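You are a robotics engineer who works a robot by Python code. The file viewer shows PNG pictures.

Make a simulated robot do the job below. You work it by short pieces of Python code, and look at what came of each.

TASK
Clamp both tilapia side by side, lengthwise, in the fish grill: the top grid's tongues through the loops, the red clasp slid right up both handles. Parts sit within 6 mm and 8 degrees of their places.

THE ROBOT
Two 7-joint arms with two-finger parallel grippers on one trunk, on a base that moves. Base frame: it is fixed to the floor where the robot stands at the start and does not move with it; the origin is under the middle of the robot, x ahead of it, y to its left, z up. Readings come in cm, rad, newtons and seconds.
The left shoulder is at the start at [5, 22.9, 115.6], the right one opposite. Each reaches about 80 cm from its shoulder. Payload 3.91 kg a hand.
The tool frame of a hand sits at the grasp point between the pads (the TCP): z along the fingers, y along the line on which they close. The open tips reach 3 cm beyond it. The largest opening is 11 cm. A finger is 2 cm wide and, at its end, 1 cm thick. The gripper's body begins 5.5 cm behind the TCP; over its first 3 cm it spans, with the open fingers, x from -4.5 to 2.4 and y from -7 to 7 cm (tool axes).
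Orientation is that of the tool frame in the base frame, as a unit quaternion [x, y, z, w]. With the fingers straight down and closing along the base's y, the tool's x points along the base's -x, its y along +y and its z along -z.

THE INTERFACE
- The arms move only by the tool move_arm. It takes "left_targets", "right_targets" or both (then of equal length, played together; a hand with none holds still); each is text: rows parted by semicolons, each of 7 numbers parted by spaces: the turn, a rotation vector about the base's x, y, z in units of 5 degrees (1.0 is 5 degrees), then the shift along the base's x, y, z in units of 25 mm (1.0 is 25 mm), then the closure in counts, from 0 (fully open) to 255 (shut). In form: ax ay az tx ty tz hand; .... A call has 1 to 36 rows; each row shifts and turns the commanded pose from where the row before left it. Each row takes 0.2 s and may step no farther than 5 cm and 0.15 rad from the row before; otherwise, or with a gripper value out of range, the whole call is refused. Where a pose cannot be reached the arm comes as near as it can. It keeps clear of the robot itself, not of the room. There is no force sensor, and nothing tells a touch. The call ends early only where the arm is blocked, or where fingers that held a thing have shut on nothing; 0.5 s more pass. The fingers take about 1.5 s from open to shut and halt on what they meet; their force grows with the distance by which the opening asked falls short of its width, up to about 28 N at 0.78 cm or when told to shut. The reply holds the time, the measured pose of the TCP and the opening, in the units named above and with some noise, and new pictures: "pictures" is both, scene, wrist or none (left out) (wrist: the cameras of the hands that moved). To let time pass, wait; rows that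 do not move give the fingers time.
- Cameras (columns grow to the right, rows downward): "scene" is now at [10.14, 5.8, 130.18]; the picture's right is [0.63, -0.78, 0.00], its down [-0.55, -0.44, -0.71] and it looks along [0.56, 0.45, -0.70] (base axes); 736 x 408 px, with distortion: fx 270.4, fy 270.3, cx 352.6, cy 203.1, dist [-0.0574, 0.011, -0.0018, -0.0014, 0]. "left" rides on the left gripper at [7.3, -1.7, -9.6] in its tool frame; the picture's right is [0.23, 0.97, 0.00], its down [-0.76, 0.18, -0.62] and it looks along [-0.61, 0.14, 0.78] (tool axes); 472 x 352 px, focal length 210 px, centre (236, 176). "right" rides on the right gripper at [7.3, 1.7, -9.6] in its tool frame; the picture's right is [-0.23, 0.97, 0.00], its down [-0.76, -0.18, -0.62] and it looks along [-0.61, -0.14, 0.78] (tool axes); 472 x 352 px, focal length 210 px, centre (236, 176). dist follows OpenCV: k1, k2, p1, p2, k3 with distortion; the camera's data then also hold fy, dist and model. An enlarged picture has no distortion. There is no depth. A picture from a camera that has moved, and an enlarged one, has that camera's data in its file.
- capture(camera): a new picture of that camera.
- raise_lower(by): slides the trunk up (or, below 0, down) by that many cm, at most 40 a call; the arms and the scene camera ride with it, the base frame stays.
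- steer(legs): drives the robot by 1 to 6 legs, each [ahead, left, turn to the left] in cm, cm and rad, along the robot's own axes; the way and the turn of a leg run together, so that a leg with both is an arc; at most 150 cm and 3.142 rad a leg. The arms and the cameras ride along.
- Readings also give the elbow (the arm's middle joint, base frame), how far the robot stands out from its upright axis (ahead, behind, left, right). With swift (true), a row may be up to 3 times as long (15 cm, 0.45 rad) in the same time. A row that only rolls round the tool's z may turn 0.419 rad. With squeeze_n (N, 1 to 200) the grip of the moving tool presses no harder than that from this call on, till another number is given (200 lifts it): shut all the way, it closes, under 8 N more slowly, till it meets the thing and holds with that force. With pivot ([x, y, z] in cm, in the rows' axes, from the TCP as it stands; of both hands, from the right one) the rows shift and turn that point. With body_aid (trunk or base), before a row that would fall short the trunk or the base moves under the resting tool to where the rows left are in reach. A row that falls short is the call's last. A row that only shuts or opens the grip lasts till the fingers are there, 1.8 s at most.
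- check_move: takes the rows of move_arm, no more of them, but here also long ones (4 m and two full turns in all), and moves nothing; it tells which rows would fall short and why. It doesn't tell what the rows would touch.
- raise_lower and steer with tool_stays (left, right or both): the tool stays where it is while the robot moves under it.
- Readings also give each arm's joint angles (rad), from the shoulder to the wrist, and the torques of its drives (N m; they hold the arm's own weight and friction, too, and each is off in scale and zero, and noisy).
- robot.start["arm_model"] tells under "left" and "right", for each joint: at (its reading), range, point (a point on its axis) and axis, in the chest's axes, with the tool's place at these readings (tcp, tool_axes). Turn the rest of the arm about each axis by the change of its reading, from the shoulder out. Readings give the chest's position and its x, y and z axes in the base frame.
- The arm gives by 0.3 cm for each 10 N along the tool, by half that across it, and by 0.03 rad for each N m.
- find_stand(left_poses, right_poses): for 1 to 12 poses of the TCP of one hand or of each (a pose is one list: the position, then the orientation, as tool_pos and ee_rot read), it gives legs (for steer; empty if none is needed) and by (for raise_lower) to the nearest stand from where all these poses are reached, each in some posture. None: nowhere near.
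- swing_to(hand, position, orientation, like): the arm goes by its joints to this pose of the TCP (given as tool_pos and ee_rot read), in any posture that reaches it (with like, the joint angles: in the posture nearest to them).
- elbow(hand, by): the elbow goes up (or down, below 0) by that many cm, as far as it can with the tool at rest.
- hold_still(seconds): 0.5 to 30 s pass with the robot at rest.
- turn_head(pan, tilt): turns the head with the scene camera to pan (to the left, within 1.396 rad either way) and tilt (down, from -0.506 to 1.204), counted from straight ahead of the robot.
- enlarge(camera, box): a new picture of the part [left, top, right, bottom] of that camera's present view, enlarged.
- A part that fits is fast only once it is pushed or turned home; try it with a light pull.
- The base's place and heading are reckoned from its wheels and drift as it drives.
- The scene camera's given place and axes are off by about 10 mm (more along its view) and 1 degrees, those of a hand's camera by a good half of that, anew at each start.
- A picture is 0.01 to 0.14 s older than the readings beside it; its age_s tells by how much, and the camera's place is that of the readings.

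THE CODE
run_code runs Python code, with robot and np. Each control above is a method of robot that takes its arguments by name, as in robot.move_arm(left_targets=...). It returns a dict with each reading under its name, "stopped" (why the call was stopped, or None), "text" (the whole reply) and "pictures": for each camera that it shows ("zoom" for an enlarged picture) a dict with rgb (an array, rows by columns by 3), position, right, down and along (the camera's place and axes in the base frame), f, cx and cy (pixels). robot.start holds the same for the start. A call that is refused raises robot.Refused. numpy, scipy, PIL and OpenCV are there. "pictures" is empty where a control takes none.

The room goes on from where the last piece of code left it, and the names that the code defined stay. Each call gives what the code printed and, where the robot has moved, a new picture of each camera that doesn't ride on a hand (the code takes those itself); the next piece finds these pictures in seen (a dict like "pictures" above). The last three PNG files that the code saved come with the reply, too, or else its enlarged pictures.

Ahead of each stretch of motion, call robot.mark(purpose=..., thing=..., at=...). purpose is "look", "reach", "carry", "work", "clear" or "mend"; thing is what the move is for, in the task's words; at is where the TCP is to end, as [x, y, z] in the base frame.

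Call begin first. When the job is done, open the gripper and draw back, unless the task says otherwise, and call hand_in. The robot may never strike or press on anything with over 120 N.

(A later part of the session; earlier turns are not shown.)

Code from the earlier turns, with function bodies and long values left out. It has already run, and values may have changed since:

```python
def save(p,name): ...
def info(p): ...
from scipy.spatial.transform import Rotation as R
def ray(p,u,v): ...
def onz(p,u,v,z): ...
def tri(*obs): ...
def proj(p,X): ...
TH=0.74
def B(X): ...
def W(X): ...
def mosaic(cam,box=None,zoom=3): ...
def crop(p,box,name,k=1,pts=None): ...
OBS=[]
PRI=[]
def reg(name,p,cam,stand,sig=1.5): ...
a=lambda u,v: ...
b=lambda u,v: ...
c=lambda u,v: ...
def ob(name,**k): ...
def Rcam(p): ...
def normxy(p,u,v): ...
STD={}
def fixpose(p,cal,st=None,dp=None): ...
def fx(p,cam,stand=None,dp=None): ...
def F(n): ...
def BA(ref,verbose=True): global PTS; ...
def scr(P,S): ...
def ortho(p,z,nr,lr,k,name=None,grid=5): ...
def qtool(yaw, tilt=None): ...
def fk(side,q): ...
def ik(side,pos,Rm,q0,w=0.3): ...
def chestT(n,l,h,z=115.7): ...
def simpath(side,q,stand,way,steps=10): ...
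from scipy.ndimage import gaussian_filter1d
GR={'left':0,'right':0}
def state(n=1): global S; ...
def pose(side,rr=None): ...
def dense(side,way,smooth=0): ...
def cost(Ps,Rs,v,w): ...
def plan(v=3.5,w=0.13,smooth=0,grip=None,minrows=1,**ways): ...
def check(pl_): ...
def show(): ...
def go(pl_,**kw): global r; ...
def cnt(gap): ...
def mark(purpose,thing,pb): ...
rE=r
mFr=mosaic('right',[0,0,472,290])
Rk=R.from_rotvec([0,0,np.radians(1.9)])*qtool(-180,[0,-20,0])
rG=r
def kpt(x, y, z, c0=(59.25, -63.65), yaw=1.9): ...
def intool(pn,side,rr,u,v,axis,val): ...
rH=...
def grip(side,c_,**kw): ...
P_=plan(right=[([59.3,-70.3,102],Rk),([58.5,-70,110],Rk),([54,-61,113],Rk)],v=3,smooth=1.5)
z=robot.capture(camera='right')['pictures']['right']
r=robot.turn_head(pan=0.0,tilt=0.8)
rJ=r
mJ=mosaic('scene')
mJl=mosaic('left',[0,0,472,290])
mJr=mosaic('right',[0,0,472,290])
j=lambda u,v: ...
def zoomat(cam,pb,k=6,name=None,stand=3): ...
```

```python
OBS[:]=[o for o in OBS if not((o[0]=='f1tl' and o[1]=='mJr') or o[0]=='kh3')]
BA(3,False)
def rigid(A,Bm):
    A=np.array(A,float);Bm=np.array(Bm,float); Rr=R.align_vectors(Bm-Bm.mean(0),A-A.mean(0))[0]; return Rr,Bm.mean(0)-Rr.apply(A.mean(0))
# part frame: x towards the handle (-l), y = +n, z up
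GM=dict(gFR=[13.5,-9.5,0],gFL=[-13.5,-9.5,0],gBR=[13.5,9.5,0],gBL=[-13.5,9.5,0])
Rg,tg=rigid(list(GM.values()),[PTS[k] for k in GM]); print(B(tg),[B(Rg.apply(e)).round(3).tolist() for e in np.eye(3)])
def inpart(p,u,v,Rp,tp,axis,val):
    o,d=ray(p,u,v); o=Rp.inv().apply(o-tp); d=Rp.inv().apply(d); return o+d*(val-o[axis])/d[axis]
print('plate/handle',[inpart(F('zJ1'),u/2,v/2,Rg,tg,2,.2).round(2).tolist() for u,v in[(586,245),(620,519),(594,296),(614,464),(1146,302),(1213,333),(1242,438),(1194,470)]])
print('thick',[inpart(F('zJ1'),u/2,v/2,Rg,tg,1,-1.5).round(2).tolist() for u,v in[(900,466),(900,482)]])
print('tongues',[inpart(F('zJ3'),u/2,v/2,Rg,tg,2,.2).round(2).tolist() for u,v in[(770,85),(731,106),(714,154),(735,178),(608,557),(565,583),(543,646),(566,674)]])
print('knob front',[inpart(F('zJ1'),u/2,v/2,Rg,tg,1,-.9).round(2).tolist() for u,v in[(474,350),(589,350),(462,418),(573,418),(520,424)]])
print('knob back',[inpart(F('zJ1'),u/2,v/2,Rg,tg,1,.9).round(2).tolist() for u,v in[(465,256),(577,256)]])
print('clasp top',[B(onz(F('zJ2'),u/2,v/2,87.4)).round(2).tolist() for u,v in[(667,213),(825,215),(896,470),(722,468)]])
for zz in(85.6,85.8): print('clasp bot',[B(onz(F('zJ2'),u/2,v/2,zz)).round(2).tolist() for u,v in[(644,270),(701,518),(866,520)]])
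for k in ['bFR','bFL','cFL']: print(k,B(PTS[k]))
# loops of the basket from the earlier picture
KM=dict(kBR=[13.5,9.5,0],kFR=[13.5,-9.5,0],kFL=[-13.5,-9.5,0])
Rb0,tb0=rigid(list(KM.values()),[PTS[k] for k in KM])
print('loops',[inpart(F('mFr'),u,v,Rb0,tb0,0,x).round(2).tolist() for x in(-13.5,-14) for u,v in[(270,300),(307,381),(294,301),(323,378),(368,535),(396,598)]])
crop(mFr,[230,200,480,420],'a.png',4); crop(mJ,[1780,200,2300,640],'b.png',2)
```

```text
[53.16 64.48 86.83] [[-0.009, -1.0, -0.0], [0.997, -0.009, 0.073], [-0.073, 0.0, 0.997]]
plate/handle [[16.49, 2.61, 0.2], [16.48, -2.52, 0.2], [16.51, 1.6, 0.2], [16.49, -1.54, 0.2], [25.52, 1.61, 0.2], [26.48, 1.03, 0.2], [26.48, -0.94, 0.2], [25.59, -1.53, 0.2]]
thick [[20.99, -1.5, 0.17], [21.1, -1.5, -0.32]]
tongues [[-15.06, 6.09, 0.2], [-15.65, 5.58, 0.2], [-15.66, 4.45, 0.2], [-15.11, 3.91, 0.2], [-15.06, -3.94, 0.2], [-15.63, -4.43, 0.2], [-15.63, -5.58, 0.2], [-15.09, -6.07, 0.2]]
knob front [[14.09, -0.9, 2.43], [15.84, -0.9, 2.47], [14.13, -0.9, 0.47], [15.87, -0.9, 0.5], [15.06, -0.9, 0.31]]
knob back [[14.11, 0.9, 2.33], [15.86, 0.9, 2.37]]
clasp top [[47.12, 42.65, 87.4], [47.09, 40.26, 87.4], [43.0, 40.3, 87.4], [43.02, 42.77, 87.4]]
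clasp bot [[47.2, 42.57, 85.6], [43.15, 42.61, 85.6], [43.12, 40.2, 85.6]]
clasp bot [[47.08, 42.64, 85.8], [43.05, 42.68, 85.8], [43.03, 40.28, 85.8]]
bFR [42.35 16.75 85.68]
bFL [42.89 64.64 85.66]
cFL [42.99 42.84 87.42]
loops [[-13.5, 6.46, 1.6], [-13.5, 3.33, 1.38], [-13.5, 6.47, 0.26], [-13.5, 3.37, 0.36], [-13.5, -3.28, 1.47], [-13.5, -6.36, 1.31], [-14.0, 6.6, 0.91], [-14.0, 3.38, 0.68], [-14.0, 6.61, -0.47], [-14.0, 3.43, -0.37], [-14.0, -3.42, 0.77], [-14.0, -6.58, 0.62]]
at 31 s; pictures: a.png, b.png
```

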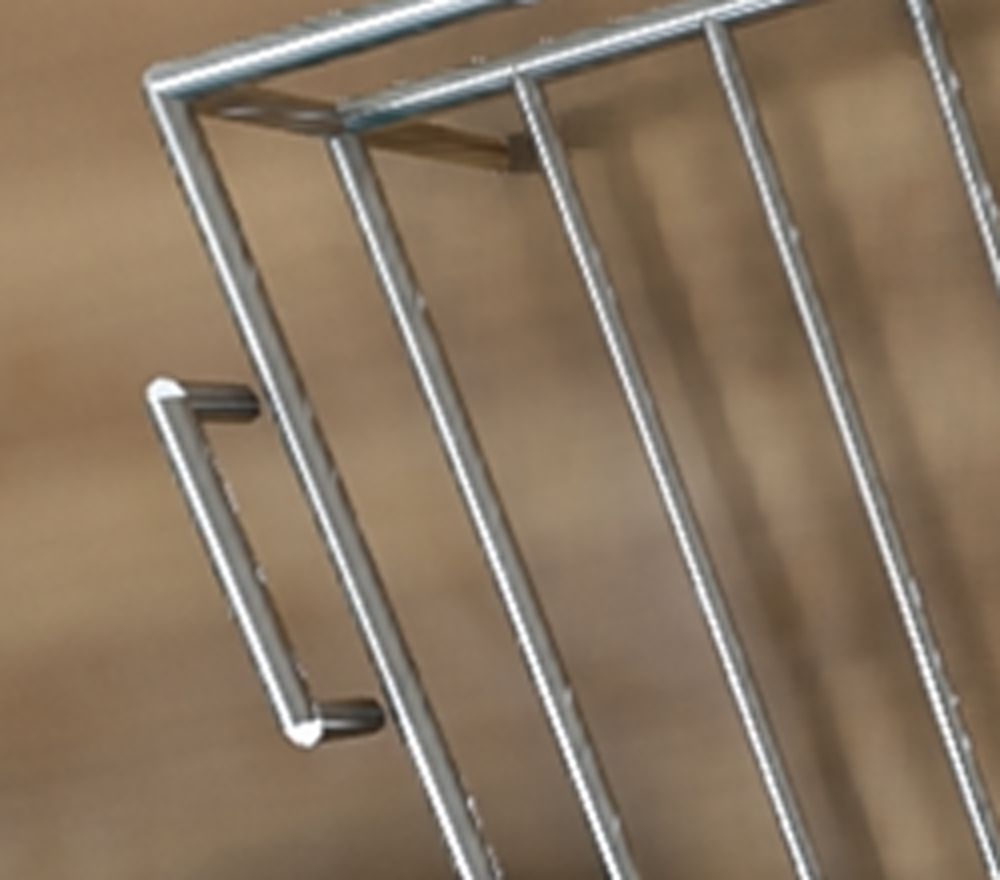

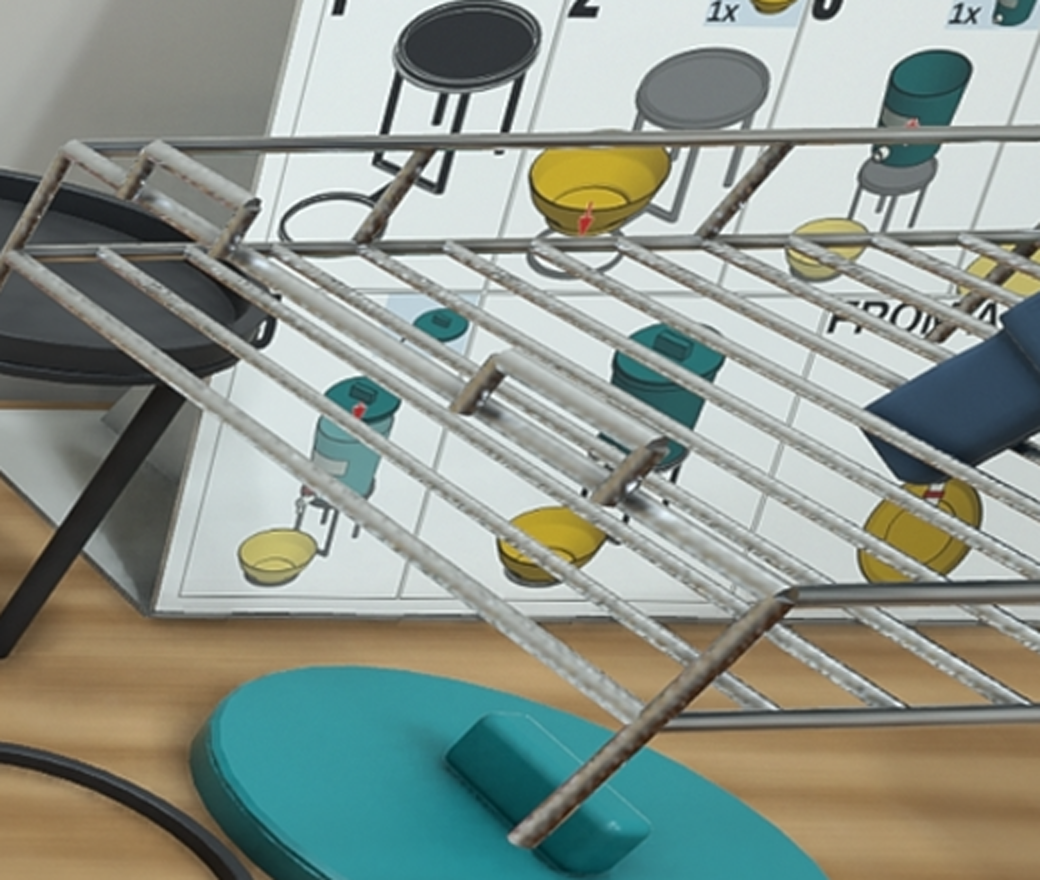

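```python
CMD={s:pose(s) for s in('left','right')}
def dense(side,way,smooth=0):
    P,Rr=CMD[side]; Ps=[P];Rs=[Rr]
    for pb,Rw in way:
        P1=W(pb); Rw=Rr if Rw is None else Rw
        rv=(Rw*Rr.inv()).as_rotvec(); m=max(4,int(np.ceil(max(np.linalg.norm(P1-P)/0.1,np.linalg.norm(rv)/0.003))))
        for s_ in np.linspace(0,1,m+1)[1:]: Ps.append(P+(P1-P)*s_); Rs.append(R.from_rotvec(rv*s_)*Rr)
        P,Rr=P1,Rw
    Ps=np.array(Ps); Rs=R.concatenate(Rs)
    if smooth:
        k=min(len(Ps)-2,int(smooth*40)); ext=np.vstack([2*Ps[0]-Ps[k:0:-1],Ps,2*Ps[-1]-Ps[-2:-k-2:-1]])
        Ps2=gaussian_filter1d(ext,smooth*10,axis=0)[k:k+len(Ps)]; Ps2[0]=Ps[0]; Ps2[-1]=Ps[-1]; Ps=Ps2
    return Ps,Rs
def go(pl_,**kw):
    global r
    r=robot.move_arm(**{k:'; '.join(v) for k,v in pl_.items()},**kw)
    for k,v in pl_.items():
        s=k.split('_')[0]; GR[s]=int(v[-1].split()[-1]); P,Rr=CMD[s]
        for row in v:
            x=np.array(row.split(),float); Rr=R.from_rotvec(np.radians(x[:3]*5))*Rr; P=P+x[3:6]*2.5
        CMD[s]=(P,Rr) if not r['stopped'] else pose(s)
        Pm,Rm=pose(s)
        print(s,B(Pm),'err',B(Pm-P),'rot err deg',B(np.degrees((Rm*Rr.inv()).as_rotvec())),'gap',r[s+'_finger_gap'],'q',r[s+'_joint angles'],'tq',r[s+'_joint torques'],'elb',B(r[s+'_elbow']))
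    print('t',r['t'],'stopped',r['stopped'],'chest',B(r['chest position']))
    if r['stopped']: print(r['text'])
# tool axes in the grid's frame: tool x = -y, tool y = -x, tool z = -z
Rgt=R.from_matrix(np.array([[0,-1,0],[-1,0,0],[0,0,-1.]]).T)
Rl=Rg*Rgt; print(B(Rl.apply([1,0,0])),B(Rl.apply([0,0,1])))
pk=B(tg+Rg.apply([15,0,3.5])); pk_up=B(tg+Rg.apply([15,0,8.5])); print(pk,pk_up)
mark("reach","top grid",pk)
P_=plan(left=[(pk_up+[-1,5,8],Rl),(pk_up,Rl)],smooth=3,v=4,grip={'left':cnt(4.2)})
check(P_); go(P_); rK=r
mKl=mosaic('left',[0,0,472,290]); reg('mKl',mKl,'left',3)
mK=mosaic('scene',[230,60,560,320]); reg('mK',mK,'scene',3)
gp=[[16.5,2.55,.2],[16.5,-2.55,.2],[25.55,1.55,.2],[25.55,-1.55,.2],[26.5,1,.2],[26.5,-1,.2],[13.5,9.5,0],[13.5,-9.5,0],[14.1,-.9,2.4],[15.9,-.9,2.4],[14.1,.9,2.4],[15.9,.9,2.4]]
crop(mKl,[0,0,1415,860],'a.png',1,proj(F('mKl'),tg+Rg.apply(gp))); save(mK,'b.png')
```

```text
[-1.    0.01 -0.07] [ 0.07 -0.   -1.  ]
[52.77 49.48 90.32] [52.4  49.48 95.3 ]
16 rows: left hand would fall short: row 10, 11, 12, 13, 14, 15, 16 (row 10: joint 1, 2 at its end (1 is at the shoulder); short by 2.8 cm and 0.0 rad; another posture of the arm reaches the last pose; with body_aid the robot looks for a place from which the rows are in reach)
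left [ 47.87  67.28 107.56] err [-4.54 17.8  12.26] rot err deg [0.11 1.32 0.32] gap 4.23 q [-1.159, 2.562, 1.459, 1.932, 1.883, -1.55, 1.321] tq [14.92, -0.1, 4.81, -3.27, 0.04, 0.08, -0.18] elb [ 37.67  95.89 126.21]
t 34.1 stopped None chest [  8.23  57.5  115.57]
at 34 s; pictures: scene, a.png, b.png
```

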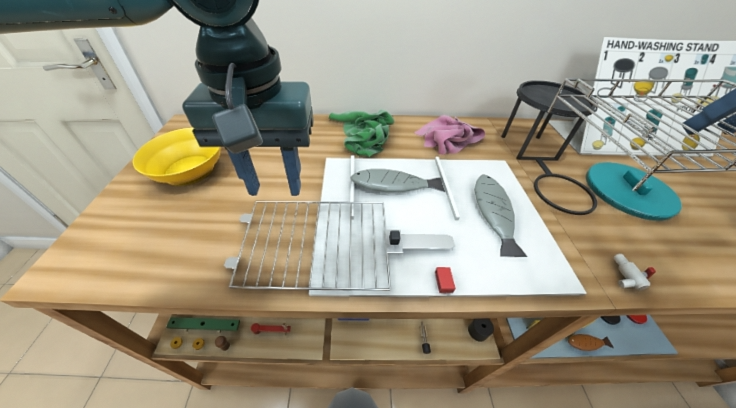

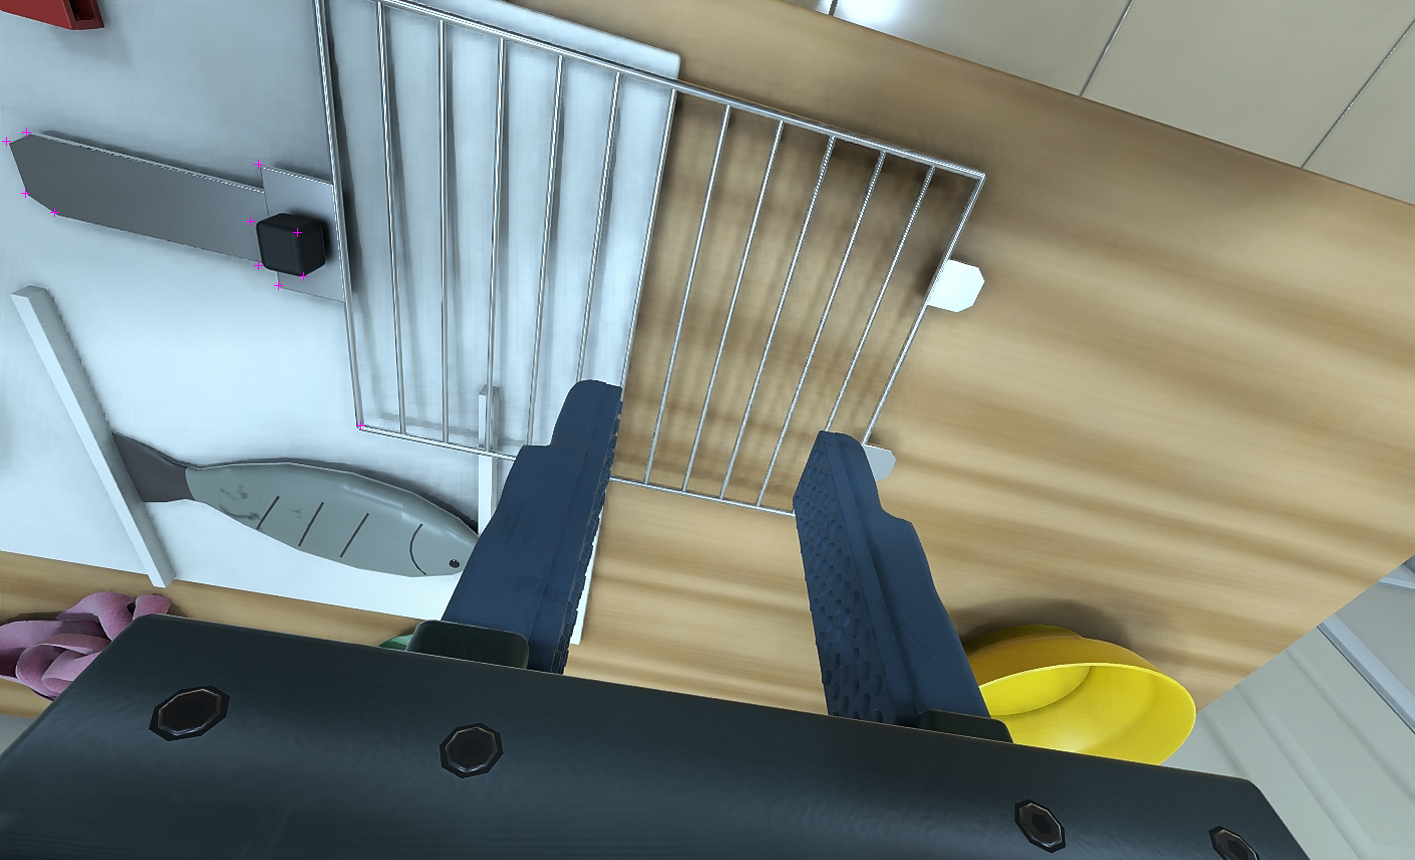

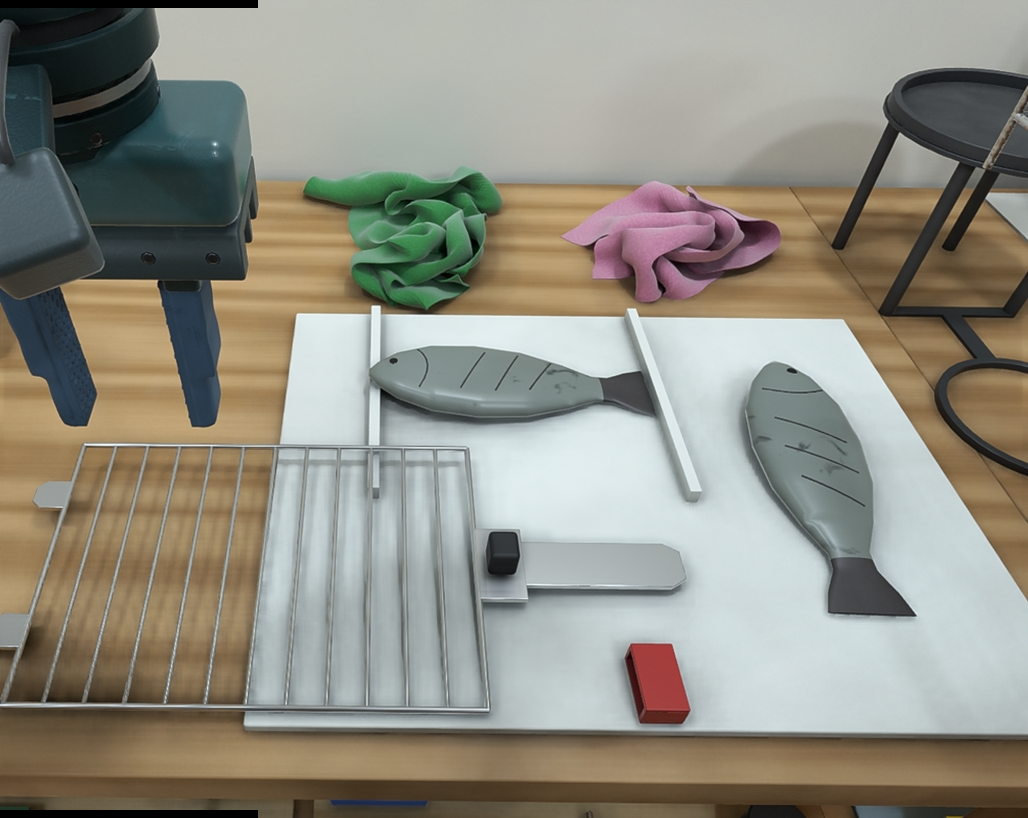

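```python
print(r['text'][:600])
CMD['left']=pose('left')
def check(pl_):
    t=robot.check_move(**{k:'; '.join(v) for k,v in pl_.items()})['text']; print(len(list(pl_.values())[0]),'rows:',t)
    return t.strip().startswith('every row is in reach')
o3=np.array(r['chest position']); Rc3=np.array(r['chest axes']).T
qn=np.array(r['left_joint angles'])
tgt=B(tg+Rg.apply([15,0,12]))
for q0 in ([1.9,0.2,-1.6,1.5,1.6,-1.4,1.2],[1.5,0.2,-1.6,1.5,1.4,-1.4,1.2],[2.2,0.,-2.0,1.5,1.9,-1.2,1.2]):
    q1,e=ik('left',Rc3.T@(W(tgt)-o3),Rc3.T@Rl.as_matrix(),np.array(q0)); print(q1,e)
    for s_ in np.linspace(0,1,7):
        p,Rq,pts=fk('left',qn+(q1-qn)*s_); print('   ',B(o3+Rc3@p),B(Rc3@Rq[:,2]),'elbow',B(o3+Rc3@pts[3]))
```

```text
t: 34.1
left_tool_pos: [-10.02, 81.96, 107.56]
left_ee_rot: [-0.36, 0.933, 0.01, 0.023]
left_finger_gap: 4.23
left_joint angles: [-1.159, 2.562, 1.459, 1.932, 1.883, -1.55, 1.321]
left_joint torques: [14.92, -0.1, 4.81, -3.27, 0.04, 0.08, -0.18]
left_elbow: [-36.84, 96.21, 126.21]
left hand out of reach, approached as far as the arm can: row 10 (row 10: joint 1, 2 at its end (1 is at the shoulder); short by 2.6 cm and 0.0 rad)
right_tool_pos: [35.65, 41.25, 113.0]
right_ee_rot: [0.913, 0.369, 0.163, -0.064]
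right_finger_gap: 4.75
right_joint angles: [2.136, 1.4, -1.735, 1.524, -1.534, 1.618, 0
[ 1.74 -0.   -1.7   1.42  1.68 -1.46  1.4 ] 0.00126913815348811
    [ 47.9   67.38 107.58] [ 0.05  0.   -1.  ] elbow [ 37.77  95.97 126.17]
    [ 52.43  89.96 112.14] [ 0.17  0.09 -0.98] elbow [ 24.96 105.9  128.8 ]
    [ 48.52 103.68 107.33] [ 0.2  -0.12 -0.97] elbow [ 15.53 111.08 120.11]
    [50.25 98.96 96.62] [ 0.18 -0.49 -0.86] elbow [ 17.28 110.1  107.37]
    [55.89 79.48 93.78] [-0.02 -0.68 -0.73] elbow [ 28.86 103.1  101.38]
    [54.94 59.01 97.52] [-0.2  -0.5  -0.85] elbow [ 40.76  91.74 107.27]
    [52.15 49.48 98.79] [ 0.07 -0.   -1.  ] elbow [ 43.66  78.58 120.44]
[ 1.61  0.   -1.54  1.42  1.53 -1.59  1.4 ] 0.001599618008719673
    [ 47.9   67.38 107.58] [ 0.05  0.   -1.  ] elbow [ 37.77  95.97 126.17]
    [ 52.52  90.12 112.14] [ 0.17  0.12 -0.98] elbow [ 25.25 105.86 128.6 ]
    [ 48.19 104.56 107.41] [ 0.18 -0.07 -0.98] elbow [ 15.72 111.05 120.15]
    [ 49.05 101.15  96.02] [ 0.15 -0.41 -0.9 ] elbow [ 16.7  110.17 107.34]
    [55.02 82.69 91.81] [-0.03 -0.62 -0.79] elbow [ 27.52 103.3  100.31]
    [55.58 61.66 95.8 ] [-0.18 -0.46 -0.87] elbow [ 39.69  91.99 104.57]
    [52.15 49.48 98.79] [ 0.07 -0.   -1.  ] elbow [ 44.04  78.78 116.75]
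[ 2.   -0.08 -2.02  1.42  2.02 -1.19  1.31] 0.0009540050601406722
    [ 47.9   67.38 107.58] [ 0.05  0.   -1.  ] elbow [ 37.77  95.97 126.17]
    [ 52.14  89.79 112.06] [ 0.17  0.03 -0.99] elbow [ 24.21 106.16 128.96]
    [ 49.08 101.66 106.92] [ 0.25 -0.27 -0.93] elbow [ 15.09 111.21 119.34]
    [52.51 93.52 98.01] [ 0.22 -0.66 -0.72] elbow [ 18.85 109.64 106.68]
    [56.49 71.62 98.22] [-0.06 -0.82 -0.58] elbow [ 32.03 101.77 103.35]
    [ 52.11  52.92 100.51] [-0.27 -0.56 -0.79] elbow [ 42.57  89.71 112.91]
    [52.15 49.48 98.79] [ 0.07 -0.   -1.  ] elbow [ 41.41  76.33 127.55]
at 34 s; pictures: none, as the robot has not moved
```

```python
mark("reach","top grid",pk)
tgt=B(tg+Rg.apply([15,0,14.5]))
try:
    r=robot.swing_to(hand='left',position=W(tgt).tolist(),orientation=Rl.as_quat().tolist(),like=[1.9,-0.03,-1.85,1.42,1.85,-1.4,1.35])
    show(); CMD['left']=(W(tgt),Rl)
except robot.Refused as e: print('refused',e)
```

```text
refused it found no way there; nothing moved
at 34 s; pictures: scene
```

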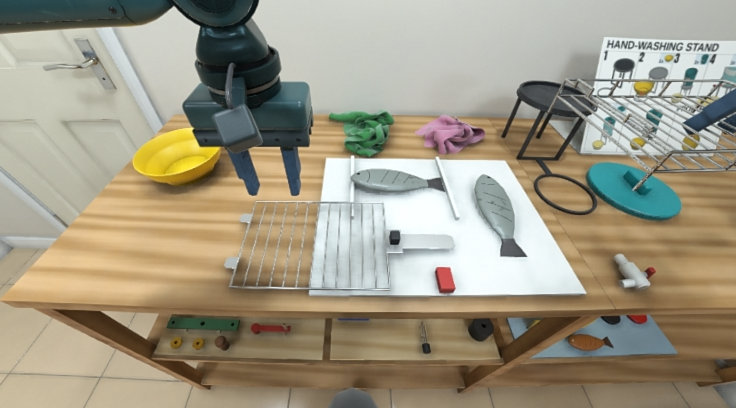

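```python
def segd(p,a_,b_):
    t=np.clip((p-a_)@(b_-a_)/((b_-a_)@(b_-a_)),0,1); return np.linalg.norm(p-a_-t*(b_-a_))
cands={}
for tp in ([44,88,108],[46,90,108],[42,85,108],[44,88,104],[46,94,106]):
  for q0 in ([1.7,1.1,-1.6,2.0,1.6,-1.5,1.0],[1.2,1.1,-1.0,2.0,1.3,-1.9,1.0],[2.2,1.1,-1.9,2.0,1.9,-1.5,1.0]):
    q1,e=ik('left',Rc3.T@(W(tp)-o3),Rc3.T@Rl.as_matrix(),np.array(q0))
    path=np.array([B(o3+Rc3@fk('left',qn+(q1-qn)*s_)[0]) for s_ in np.linspace(0,1,21)])
    elb=np.array([B(o3+Rc3@fk('left',qn+(q1-qn)*s_)[2][3]) for s_ in np.linspace(0,1,21)])
    print(tp,q1,'dev %.1f'%max(segd(p,path[0],path[-1]) for p in path),'zmin %.1f'%path[:,2].min(),'max n,l',path[:,:2].max(0),'elbow',elb[-1])
```

```text
[44, 88, 108] [ 1.87  1.27 -1.49  2.15  1.79 -1.78  0.88] dev 14.8 zmin 106.7 max n,l [ 50.08 101.74] elbow [ 23.27 109.58 118.94]
[44, 88, 108] [ 1.35  1.21 -0.9   2.15  1.71 -1.96  0.92] dev 13.7 zmin 107.1 max n,l [ 49.99 100.75] elbow [ 25.29 108.95 114.1 ]
[44, 88, 108] [ 2.25  1.26 -1.92  2.15  1.84 -1.66  0.85] dev 15.3 zmin 106.2 max n,l [ 50.18 102.37] elbow [ 22.08 109.43 122.14]
[46, 90, 108] [ 1.86  1.27 -1.5   2.06  1.76 -1.78  0.79] dev 14.8 zmin 106.5 max n,l [ 50.47 103.3 ] elbow [ 23.3  109.59 118.8 ]
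[46, 90, 108] [ 1.35  1.21 -0.91  2.06  1.66 -1.96  0.81] dev 13.8 zmin 107.1 max n,l [ 50.41 102.38] elbow [ 25.2  108.99 114.03]
[46, 90, 108] [ 2.23  1.26 -1.93  2.06  1.82 -1.66  0.76] dev 15.2 zmin 105.8 max n,l [ 50.46 103.78] elbow [ 22.2  109.42 122.  ]
[42, 85, 108] [ 1.88  1.23 -1.48  2.24  1.83 -1.76  1.02] dev 15.6 zmin 106.9 max n,l [49.79 99.97] elbow [ 24.3  109.13 119.49]
[42, 85, 108] [ 1.39  1.16 -0.92  2.24  1.76 -1.96  1.06] dev 14.6 zmin 107.0 max n,l [49.61 99.08] elbow [ 26.58 108.37 114.25]
[42, 85, 108] [ 2.26  1.22 -1.9   2.24  1.89 -1.64  0.98] dev 16.2 zmin 106.6 max n,l [ 49.92 100.43] elbow [ 22.87 108.95 123.03]
[44, 88, 104] [ 1.79  1.3  -1.55  2.19  1.7  -1.68  0.88] dev 16.0 zmin 103.5 max n,l [ 50.21 102.08] elbow [ 22.65 109.9  117.85]
[44, 88, 104] [ 1.21  1.24 -0.89  2.19  1.62 -1.87  0.9 ] dev 14.5 zmin 103.8 max n,l [ 50.09 100.75] elbow [ 24.08 109.34 112.69]
[44, 88, 104] [ 2.18  1.28 -1.97  2.19  1.75 -1.57  0.86] dev 16.7 zmin 103.1 max n,l [ 50.25 102.75] elbow [ 21.92 109.72 120.96]
[46, 94, 106] [ 1.81  1.37 -1.52  2.03  1.7  -1.75  0.65] dev 13.7 zmin 105.2 max n,l [ 50.74 105.12] elbow [ 20.58 110.51 117.62]
[46, 94, 106] [ 1.24  1.32 -0.87  2.03  1.62 -1.89  0.66] dev 12.0 zmin 105.8 max n,l [ 50.68 103.64] elbow [ 21.85 110.18 113.81]
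[46, 94, 106] [ 2.2   1.36 -1.96  2.03  1.75 -1.67  0.64] dev 14.6 zmin 104.5 max n,l [ 50.73 105.88] elbow [ 19.94 110.42 119.91]
at 34 s; pictures: none, as the robot has not moved
```

```python
tp=[43,85,107]
mark("mend","top grid",tp)
try:
    q1,e=ik('left',Rc3.T@(W(tp)-o3),Rc3.T@Rl.as_matrix(),np.array([1.7,1.1,-1.6,2.0,1.6,-1.5,1.0]))
    r=robot.swing_to(hand='left',position=W(tp).tolist(),orientation=Rl.as_quat().tolist(),like=q1.tolist())
    show(); CMD['left']=(W(tp),Rl)
    P_=plan(left=[(pk_up+[-1,4,6],Rl),(pk_up,Rl)],smooth=2,v=4)
    if check(P_) and not r['stopped']:
        mark("reach","top grid",pk); go(P_); rL=r
        mLl=mosaic('left',[0,0,472,290]); reg('mLl',mLl,'left',3)
        mL=mosaic('scene',[230,60,560,320]); reg('mL',mL,'scene',3)
        crop(mLl,[0,0,1415,860],'a.png',1,proj(F('mLl'),tg+Rg.apply(gp))); save(mL,'b.png')
except robot.Refused as e: print('refused',e)
```

```text
left [ 42.96  84.93 106.93] z [0.072, 0.004, -0.997] x [-0.997, 0.01, -0.072] gap 4.23 q [1.813, 1.213, -1.454, 2.215, 1.785, -1.756, 1.007] tq [9.22, -1.07, 4.57, -2.58, -0.01, 0.06, -0.15] elb [ 24.72 108.91 118.98]
right [ 54.11   6.41 113.03] z [0.345, 0.006, -0.939] x [0.938, 0.027, 0.345] gap 4.75 q [2.112, 1.4, -1.707, 1.522, -1.538, 1.623, 0.101] tq [10.07, -4.43, 7.91, -1.23, 0.07, -0.76, -0.01] elb [ 20.03   4.54 118.82]
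t 40.2 stopped None chest [  8.2   57.49 115.54]
12 rows: every row is in reach
left [52.31 49.53 95.19] err [-0.09  0.05 -0.11] rot err deg [ 0.08 -0.03  0.  ] gap 4.23 q [1.606, -0.005, -1.66, 1.408, 1.548, -1.48, 1.398] tq [16.49, 0.47, 5.31, -1.11, -0.14, 0.09, -0.09] elb [ 43.93  78.72 116.26]
t 43.1 stopped None chest [  8.01  57.52 115.57]
at 43 s; pictures: scene, a.png, b.png
```

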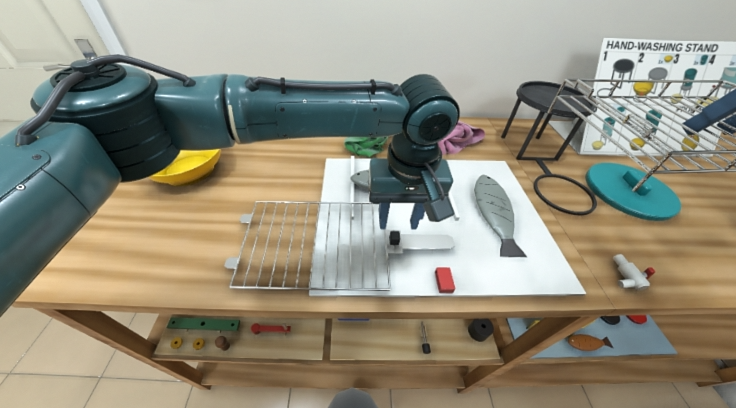

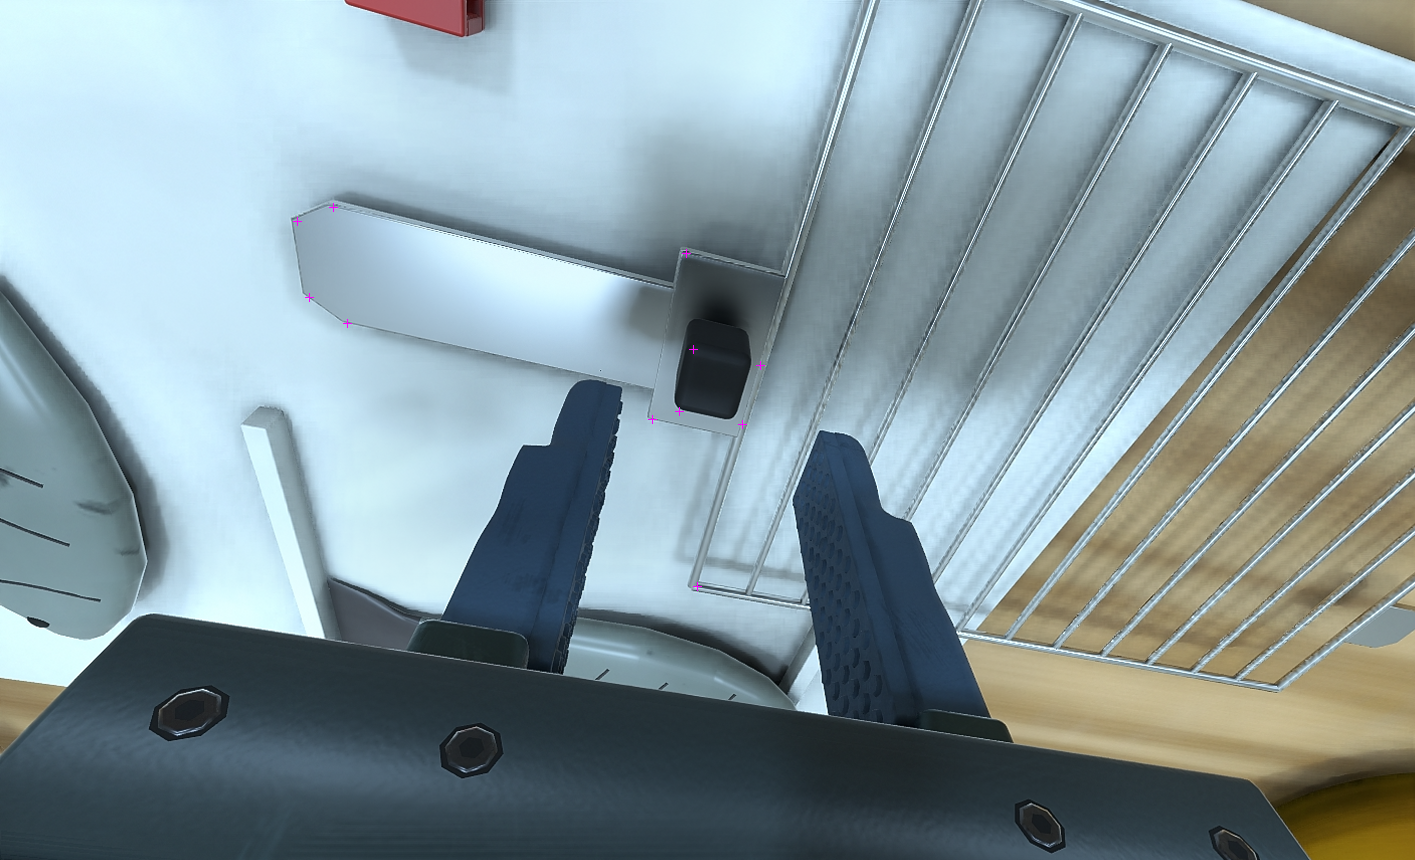

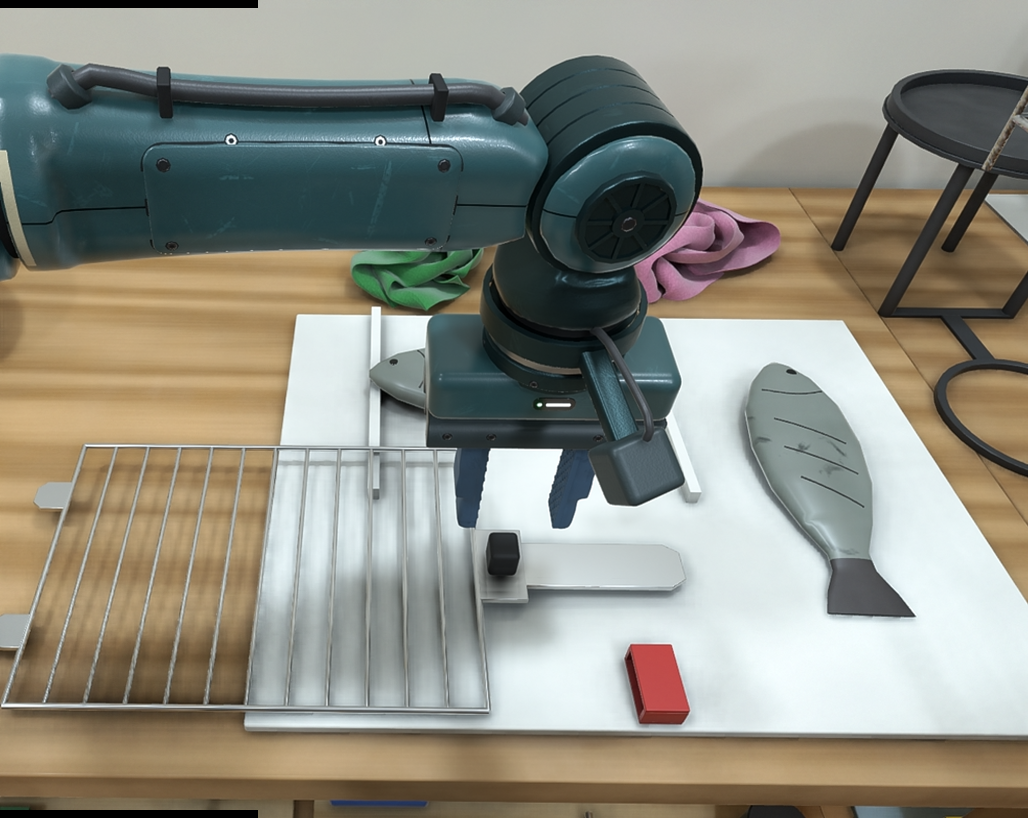

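```python
def toolpt(name,side,rr,stand,pt,sig,**obs):
    P,Rr=pose(side,rr)
    ob(name,**obs)
    if len(obs)==1: ob(name,**obs)
    INIT[name]=P+Rr.apply(pt)
    def fn(Pn,S,P=P,Rr=Rr):
        X=Pn[name]
        if stand in S: st=S[stand]; X=R.from_rotvec([0,0,-st[2]]).apply(X-[st[0],st[1],0])
        return (Rr.inv().apply(X-P)-pt)/sig
    PRI.append(fn)
INIT={}
_tri=tri
def tri(*obs):
    if len(obs)==2 and obs[0][1:]==obs[1][1:] and np.allclose(obs[0][0]['position'],obs[1][0]['position']):
        o,d=ray(*obs[0]); return o+15*d,[0,0]
    return _tri(*obs)
sg=np.array([.1,.08,.1])
toolpt('Lt1','left',rL,3,np.array([.92,-2.14,2.97]),sg,mLl=(622,386)); toolpt('Lt2','left',rL,3,np.array([.92,2.14,2.97]),sg,mLl=(821,431)); toolpt('Lt3','left',rL,3,np.array([-.92,2.14,2.97]),sg,mLl=(793,500))
toolpt('Lt4','left',rJ,3,np.array([.92,-5.53,2.97]),sg,mJl=(457,351)); toolpt('Lt5','left',rJ,3,np.array([.92,5.53,2.97]),sg,mJl=(962,461))
toolpt('Rt1','right',rG,2,np.array([.92,-2.9,2.97]),sg,mGr=(557,431)); toolpt('Rt2','right',rG,2,np.array([.92,2.9,2.97]),sg,mGr=(811,373)); toolpt('Rt3','right',rG,2,np.array([-.92,-2.9,2.97]),sg,mGr=(587,494))
toolpt('Rt4','right',rE,2,np.array([.92,-5.53,2.97]),sg,mEr=(456,454)); toolpt('Rt5','right',rE,2,np.array([.92,5.53,2.97]),sg,mEr=(931,346))
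ob('gFL',mKl=(983,176));ob('gBR',mKl=(360,427),mLl=(694,586),mK=(467,449),mL=(467,450));ob('gBL',mLl=(1280,686),mK=(85,446),mL=(85.5,446.5));ob('bFL',mKl=(679,56),mK=(244,726));ob('f2eye',mKl=(454,563),mK=(394,361));ob('railR',mKl=(27,296),mLl=(255,427))
OBS[:]=[o for o in OBS if not(o[0]=='gBR' and o[1]=='mL')]
ob('h1',zJ1=(586/2,245/2),mKl=(279,289),mLl=(648,418)); ob('h2',zJ1=(620/2,519/2),mKl=(262,169),mLl=(681,252))
ob('h3',zJ1=(1213/2,333/2),mKl=(27,194),mLl=(304,296)); ob('h4',zJ1=(1242/2,438/2),mKl=(10,143),mLl=(291,219)); ob('h5',zJ1=(1146/2,302/2),mKl=(56,213),mLl=(344,323))
ob('kq8b',mGr=(618,33));ob('kh1',mGr=(1269,196));ob('kh2',mGr=(1261,452),mHr=(1398,509))
ob('kq4b',mFr=(506,175),mGr=(278,141),mHr=(161,114))
BA(3)
GM.update(h1=[16.5,2.55,.2],h2=[16.5,-2.55,.2],h3=[26.5,1,.2],h4=[26.5,-1,.2])
Rg,tg=rigid(list(GM.values()),[PTS[k] for k in GM]); print(B(tg),[B(Rg.apply(e)).round(3).tolist() for e in np.eye(3)])
for k in GM: print(k,Rg.inv().apply(PTS[k]-tg))
for k in ['bFR','bFL','bBR','cBL','cFR','f1eye','f2eye']: print(k,B(PTS[k]))
for nm,o_ in [('knob top FR',[(F('zJ1'),587/2,348/2),(F('mLl'),684,346),(F('mKl'),257,224)]),('knob top FL',[(F('zJ1'),476/2,348/2),(F('mLl'),750,360),(F('mKl'),300,231)]),('knob top BL',[(F('zJ1'),466/2,257/2),(F('mLl'),737,418),(F('mKl'),303,276)])]:
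    X,e=tri(*o_); print(nm,Rg.inv().apply(X-tg),e)
```

```text
scene rot deg [0.09 0.77 0.21] t [-0.03 -0.58  2.82]  sd [0.1  0.07 0.07] [0.07 0.1  0.09]
left rot deg [ 0.21 -0.43 -0.3 ] t [-0.01 -0.16  0.43]  sd [0.12 0.09 0.08] [0.05 0.06 0.09]
right rot deg [ 0.69 -0.44  0.58] t [ 0.49  0.31 -0.31]  sd [0.09 0.07 0.09] [0.05 0.06 0.09]
cost 69.38672546318968 {1: [-0.225, 0.115, -0.008], 0: [-0.144, 0.03, 0.01], 2: [-0.086, 0.193, -0.007], 3: [0.0, 0.0, 0.0]}
mC rms 0.82 []
mCl rms 1.41 [('teye', np.float64(4.1))]
mCr rms 0.84 []
mEr rms 0.78 []
mF rms 0.83 []
mFr rms 0.61 []
mGr rms 0.45 []
mHr rms 0.59 []
mJ rms 0.84 []
mJl rms 0.86 []
mJr rms 1.08 []
mK rms 0.27 []
mKl rms 1.00 []
mL rms 0.12 []
mLl rms 0.96 []
p0 rms 0.56 []
pA rms 0.63 []
pB rms 1.12 []
pl rms 0.67 []
z1 rms 0.36 []
z2 rms 1.11 []
zJ1 rms 0.95 []
[53.26 64.51 86.64] [[-0.012, -1.0, 0.001], [0.997, -0.012, 0.074], [-0.074, 0.002, 0.997]]
gFR [13.56 -9.44 -0.04]
gFL [-13.48  -9.48   0.08]
gBR [13.54  9.46  0.02]
gBL [-13.43   9.44  -0.03]
h1 [16.5   2.59  0.17]
h2 [16.49 -2.47  0.04]
h3 [26.37  0.91  0.35]
h4 [26.45 -1.01  0.2 ]
bFR [42.3  16.73 85.51]
bFL [42.95 64.63 85.49]
bBR [80.24 16.28 85.52]
cBL [46.96 42.73 87.31]
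cFR [42.99 40.43 87.24]
f1eye [69.87 25.57 88.43]
f2eye [70.89 55.87 88.5 ]
knob top FR [15.93 -0.73  2.08] [0.09, 0.07, 0.05]
knob top FL [14.18 -0.85  2.19] [0.1, 0.05, 0.1]
knob top BL [14.14  0.82  2.37] [0.03, 0.04, 0.04]
at 43 s; pictures: none, as the robot has not moved
```

```python
def run(pl_,**kw):
    if not check(pl_): raise RuntimeError('out of reach, not run')
    go(pl_,**kw)
    if r['stopped'] or 'out of reach' in r['text']: raise RuntimeError(r['text'])
Rl=Rg*Rgt; pk=B(tg+Rg.apply([15,0,3.5]))
mark("reach","top grid",pk)
run(plan(left=[(pk,Rl)],v=1.8))
grip('left',255); rM=r
mMl=mosaic('left',[0,0,472,290]); reg('mMl',mMl,'left',3); save(mMl,'a.png')
assert 1.3<r['left_finger_gap']<2.2
mark("carry","top grid",[53,98,101])
run(plan(left=[(pk+[0,0,5],Rl)],v=1.8)); rN=r
mNl=mosaic('left',[0,0,472,290]); reg('mNl',mNl,'left',3); save(mNl,'b.png')
```

```text
4 rows: every row is in reach
left [52.94 49.65 90.14] err [ 0.12  0.13 -0.  ] rot err deg [0.19 0.14 0.16] gap 4.23 q [1.515, -0.016, -1.714, 1.363, 1.471, -1.408, 1.379] tq [16.75, 0.06, 5.22, -0.49, -0.11, 0.05, -0.11] elb [ 43.96  78.21 113.71]
t 44.3 stopped None chest [  8.04  57.49 115.55]
left [52.89 49.64 90.12] err [ 0.07  0.12 -0.02] rot err deg [0.19 0.14 0.16] gap 1.77 q [1.513, -0.016, -1.712, 1.365, 1.471, -1.408, 1.381] tq [16.94, 0.02, 5.33, -0.62, -0.14, 0.13, -0.12] elb [ 43.96  78.21 113.71]
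t 45.1 stopped None chest [  8.03  57.5  115.55]
4 rows: every row is in reach
left [52.85 49.59 95.14] err [ 0.03  0.07 -0.  ] rot err deg [-0.17  0.16  0.15] gap 1.77 q [1.585, 0.0, -1.635, 1.393, 1.527, -1.491, 1.379] tq [18.63, -0.27, 5.99, -1.44, -0.06, -0.3, -0.2] elb [ 43.94  78.67 115.74]
t 46.4 stopped None chest [  8.18  57.46 115.51]
at 46 s; pictures: scene, a.png, b.png
```

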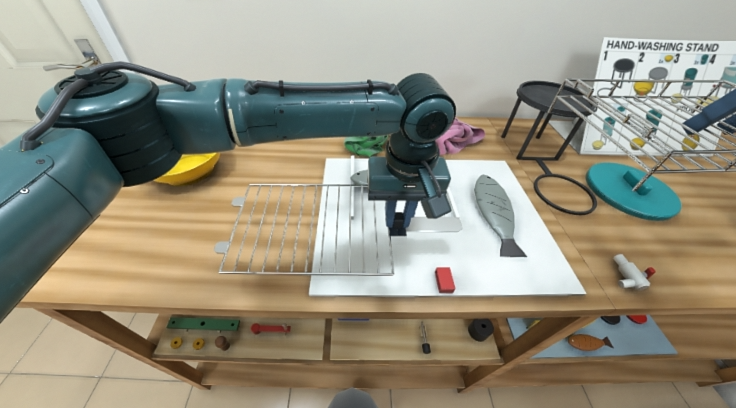

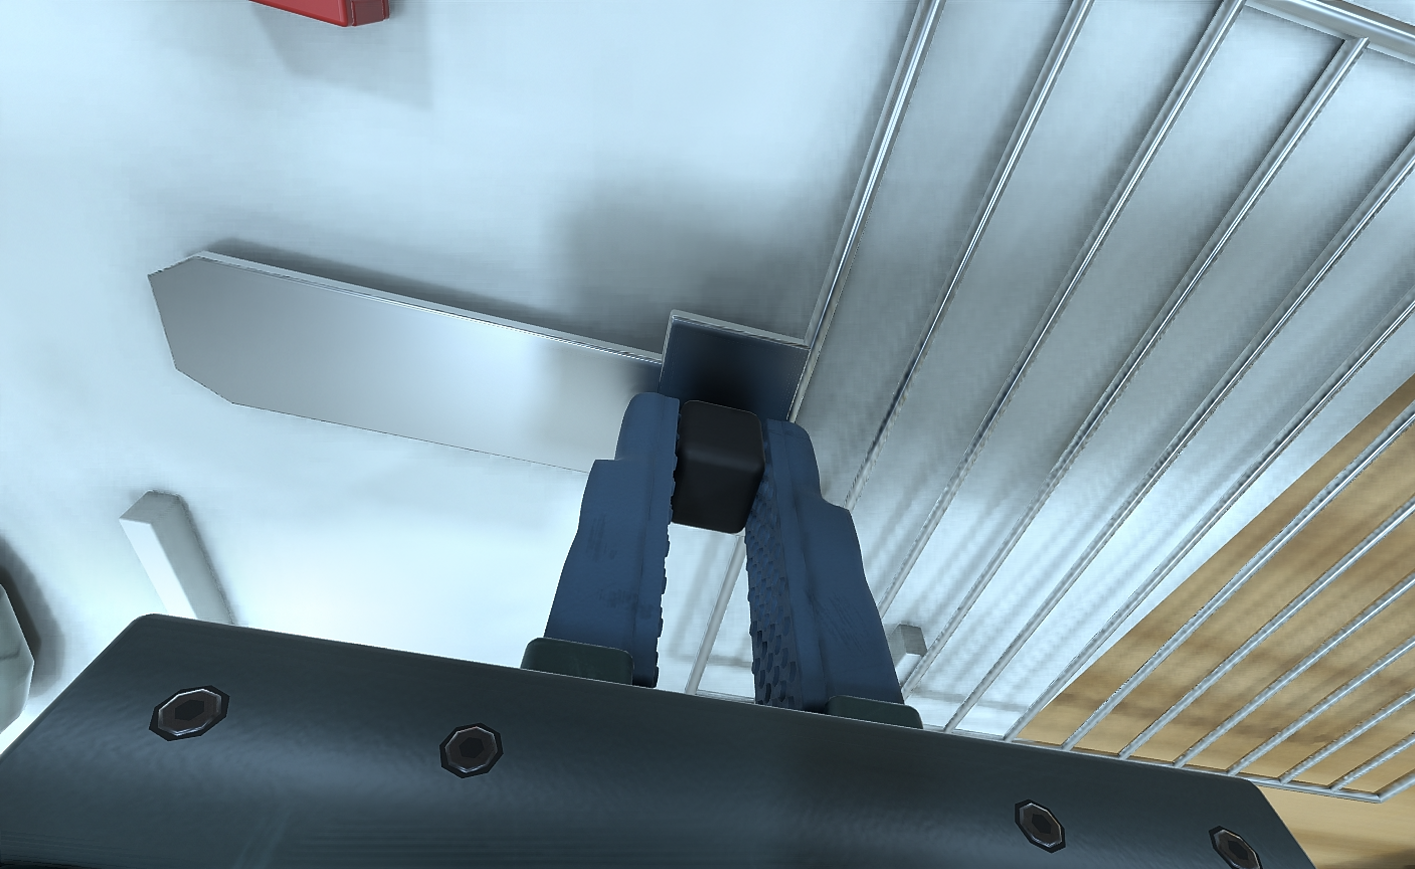

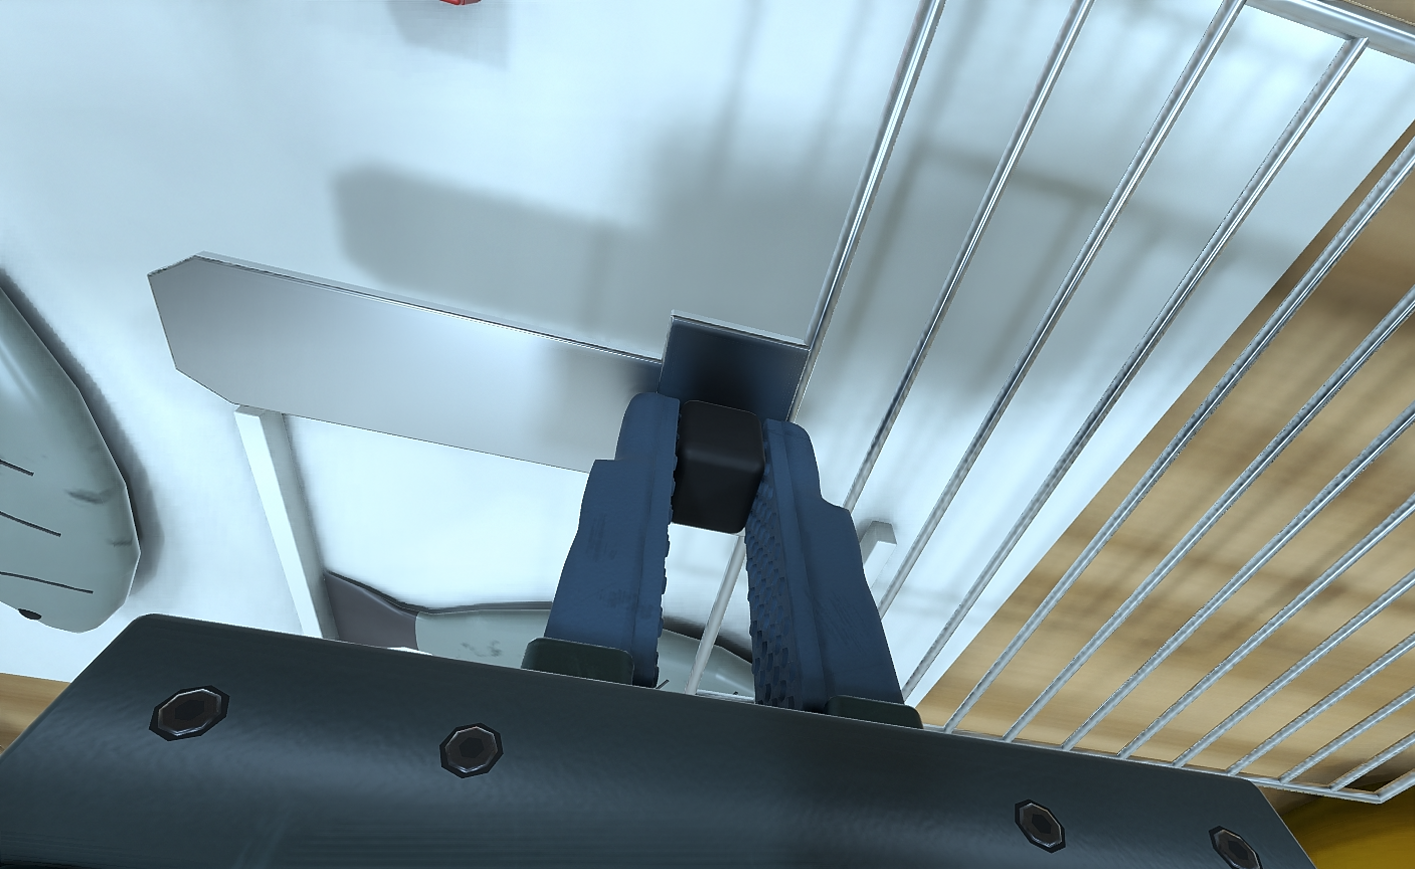

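```python
def rel(Rp,tp,P,Rr): return Rr.inv()*Rp,Rr.inv().apply(tp-P)
def toolfor(Rp,tp,inh):
    Rr=Rp*inh[0].inv(); return B(tp-Rr.apply(inh[1])),Rr
def partat(side,inh,rr=None):
    P,Rr=pose(side,rr); return Rr*inh[0],P+Rr.apply(inh[1])
def desc(Rp,tp):
    x=B(Rp.apply([1,0,0])); y=B(Rp.apply([0,1,0]))
    return 'c %s yaw %.2f pitch(handle up) %.2f roll(back up) %.2f'%(B(tp),np.degrees(np.arctan2(x[0],-x[1])),np.degrees(np.arcsin(x[2])),np.degrees(np.arcsin(y[2])))
def Rpart(yaw=0,pitch=0,roll=0): return R.from_rotvec([0,0,TH-np.pi/2+np.radians(yaw)])*R.from_rotvec([0,-np.radians(pitch),0])*R.from_rotvec([np.radians(roll),0,0])
Gin=rel(Rg,tg,*pose('left',rM))
KM=dict(kBR=[13.5,9.5,0],kFR=[13.5,-9.5,0],kFL=[-13.5,-9.5,0],kbFR=[13.5,-9.5,-2.5],kbBR=[13.5,9.5,-2.5],kp4b=[-4.5,-9.5,-2.5],kp8b=[4.5,-9.5,-2.5],kq8b=[4.5,9.5,-2.5],kq4b=[-4.5,9.5,-2.5],kh1=[16.5,2.55,.2],kh2=[16.5,-2.55,.2])
Rb0,tb0=rigid(list(KM.values()),[PTS[k] for k in KM]); print(desc(Rb0,tb0))
for k in KM: print(k,Rb0.inv().apply(PTS[k]-tb0))
P,Rr=pose('right',rH); Rz=R.from_rotvec([0,0,STD[2][2]]); Kin=rel(Rb0,tb0,Rz.apply(P)+[*STD[2][:2],0],Rz*Rr)
print('table',B(PTS['tcFR']),'board edge',[inpart(F('zJ2'),400,v/2,Rpart(-.78),PTS['bFR'],1,0) for v in(544,566)],'rail L',B(onz(F('mJ'),*j(644,350),86.6)))
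Rb_t=Rpart(-0.7,1.2,0); tb_t=W([53.8,68.3,tb0[2]+0.28])
pb,Rbt=toolfor(Rb_t,tb_t,Kin); print(pb)
pg,Rgp=toolfor(Rpart(-0.7,0,0),W([53.5,114,98]),Gin); print(pg)
P_=plan(right=[(pb+[0,-3,7],Rbt),(pb+[0,0,2.0],Rbt)],left=[(pg,Rgp)],smooth=1.5,v=3.5)
tr={s:B(CMD[s][0])+np.cumsum([B(np.array(x.split()[3:6],float)*2.5) for x in P_[s+'_targets']],0) for s in('left','right')}
print(np.c_[tr['right'],tr['left'],tr['left'][:,1]-11.5-tr['right'][:,1]-18.6]); check(P_)
```

```text
c [ 58.79 -63.93  90.6 ] yaw 1.51 pitch(handle up) -0.26 roll(back up) -0.30
kBR [13.52  9.57 -0.06]
kFR [13.45 -9.49  0.1 ]
kFL [-13.62  -9.5    0.1 ]
kbFR [13.5  -9.52 -2.59]
kbBR [13.53  9.5  -2.46]
kp4b [-4.41 -9.46 -2.59]
kp8b [ 4.58 -9.49 -2.54]
kq8b [ 4.5   9.43 -2.43]
kq4b [-4.48  9.46 -2.54]
kh1 [16.49  2.57  0.19]
kh2 [16.44 -2.56  0.23]
table [ 38.17 -93.46  84.95] board edge [array([-24.64,  -0.  ,   0.19]), array([-24.46,   0.  ,  -0.51])] rail L [59.45 57.35 86.6 ]
[53.37 63.79 90.31]
[ 53.38  99.12 101.47]
[[ 54.1    8.08 112.52  52.84  50.9   95.32  12.72]
 [ 54.05  11.39 111.56  52.87  53.65  95.67  12.16]
 [ 54.01  14.71 110.61  52.9   56.41  96.02  11.59]
 [ 53.96  18.03 109.65  52.93  59.16  96.37  11.03]
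 [ 53.91  21.35 108.69  52.96  61.92  96.72  10.47]
 [ 53.87  24.67 107.73  52.99  64.67  97.08   9.9 ]
 [ 53.82  27.99 106.77  53.03  67.43  97.43   9.34]
 [ 53.78  31.31 105.82  53.06  70.19  97.78   8.77]
 [ 53.73  34.63 104.86  53.09  72.94  98.13   8.21]
 [ 53.69  37.95 103.9   53.12  75.7   98.48   7.65]
 [ 53.64  41.27 102.94  53.15  78.45  98.83   7.08]
 [ 53.6   44.59 101.99  53.18  81.21  99.19   6.52]
 [ 53.55  47.91 101.03  53.21  83.96  99.54   5.95]
 [ 53.51  51.23 100.07  53.24  86.72  99.89   5.39]
 [ 53.46  54.55  99.11  53.28  89.48 100.24   4.83]
 [ 53.41  57.87  98.15  53.31  92.23 100.59   4.26]
 [ 53.38  60.93  96.62  53.34  94.99 100.95   3.96]
 [ 53.37  62.9   93.79  53.37  97.74 101.3    4.74]
 [ 53.37  63.79  92.31  53.39  99.12 101.47   5.23]]
19 rows: every row is in reach
at 46 s; pictures: scene
```

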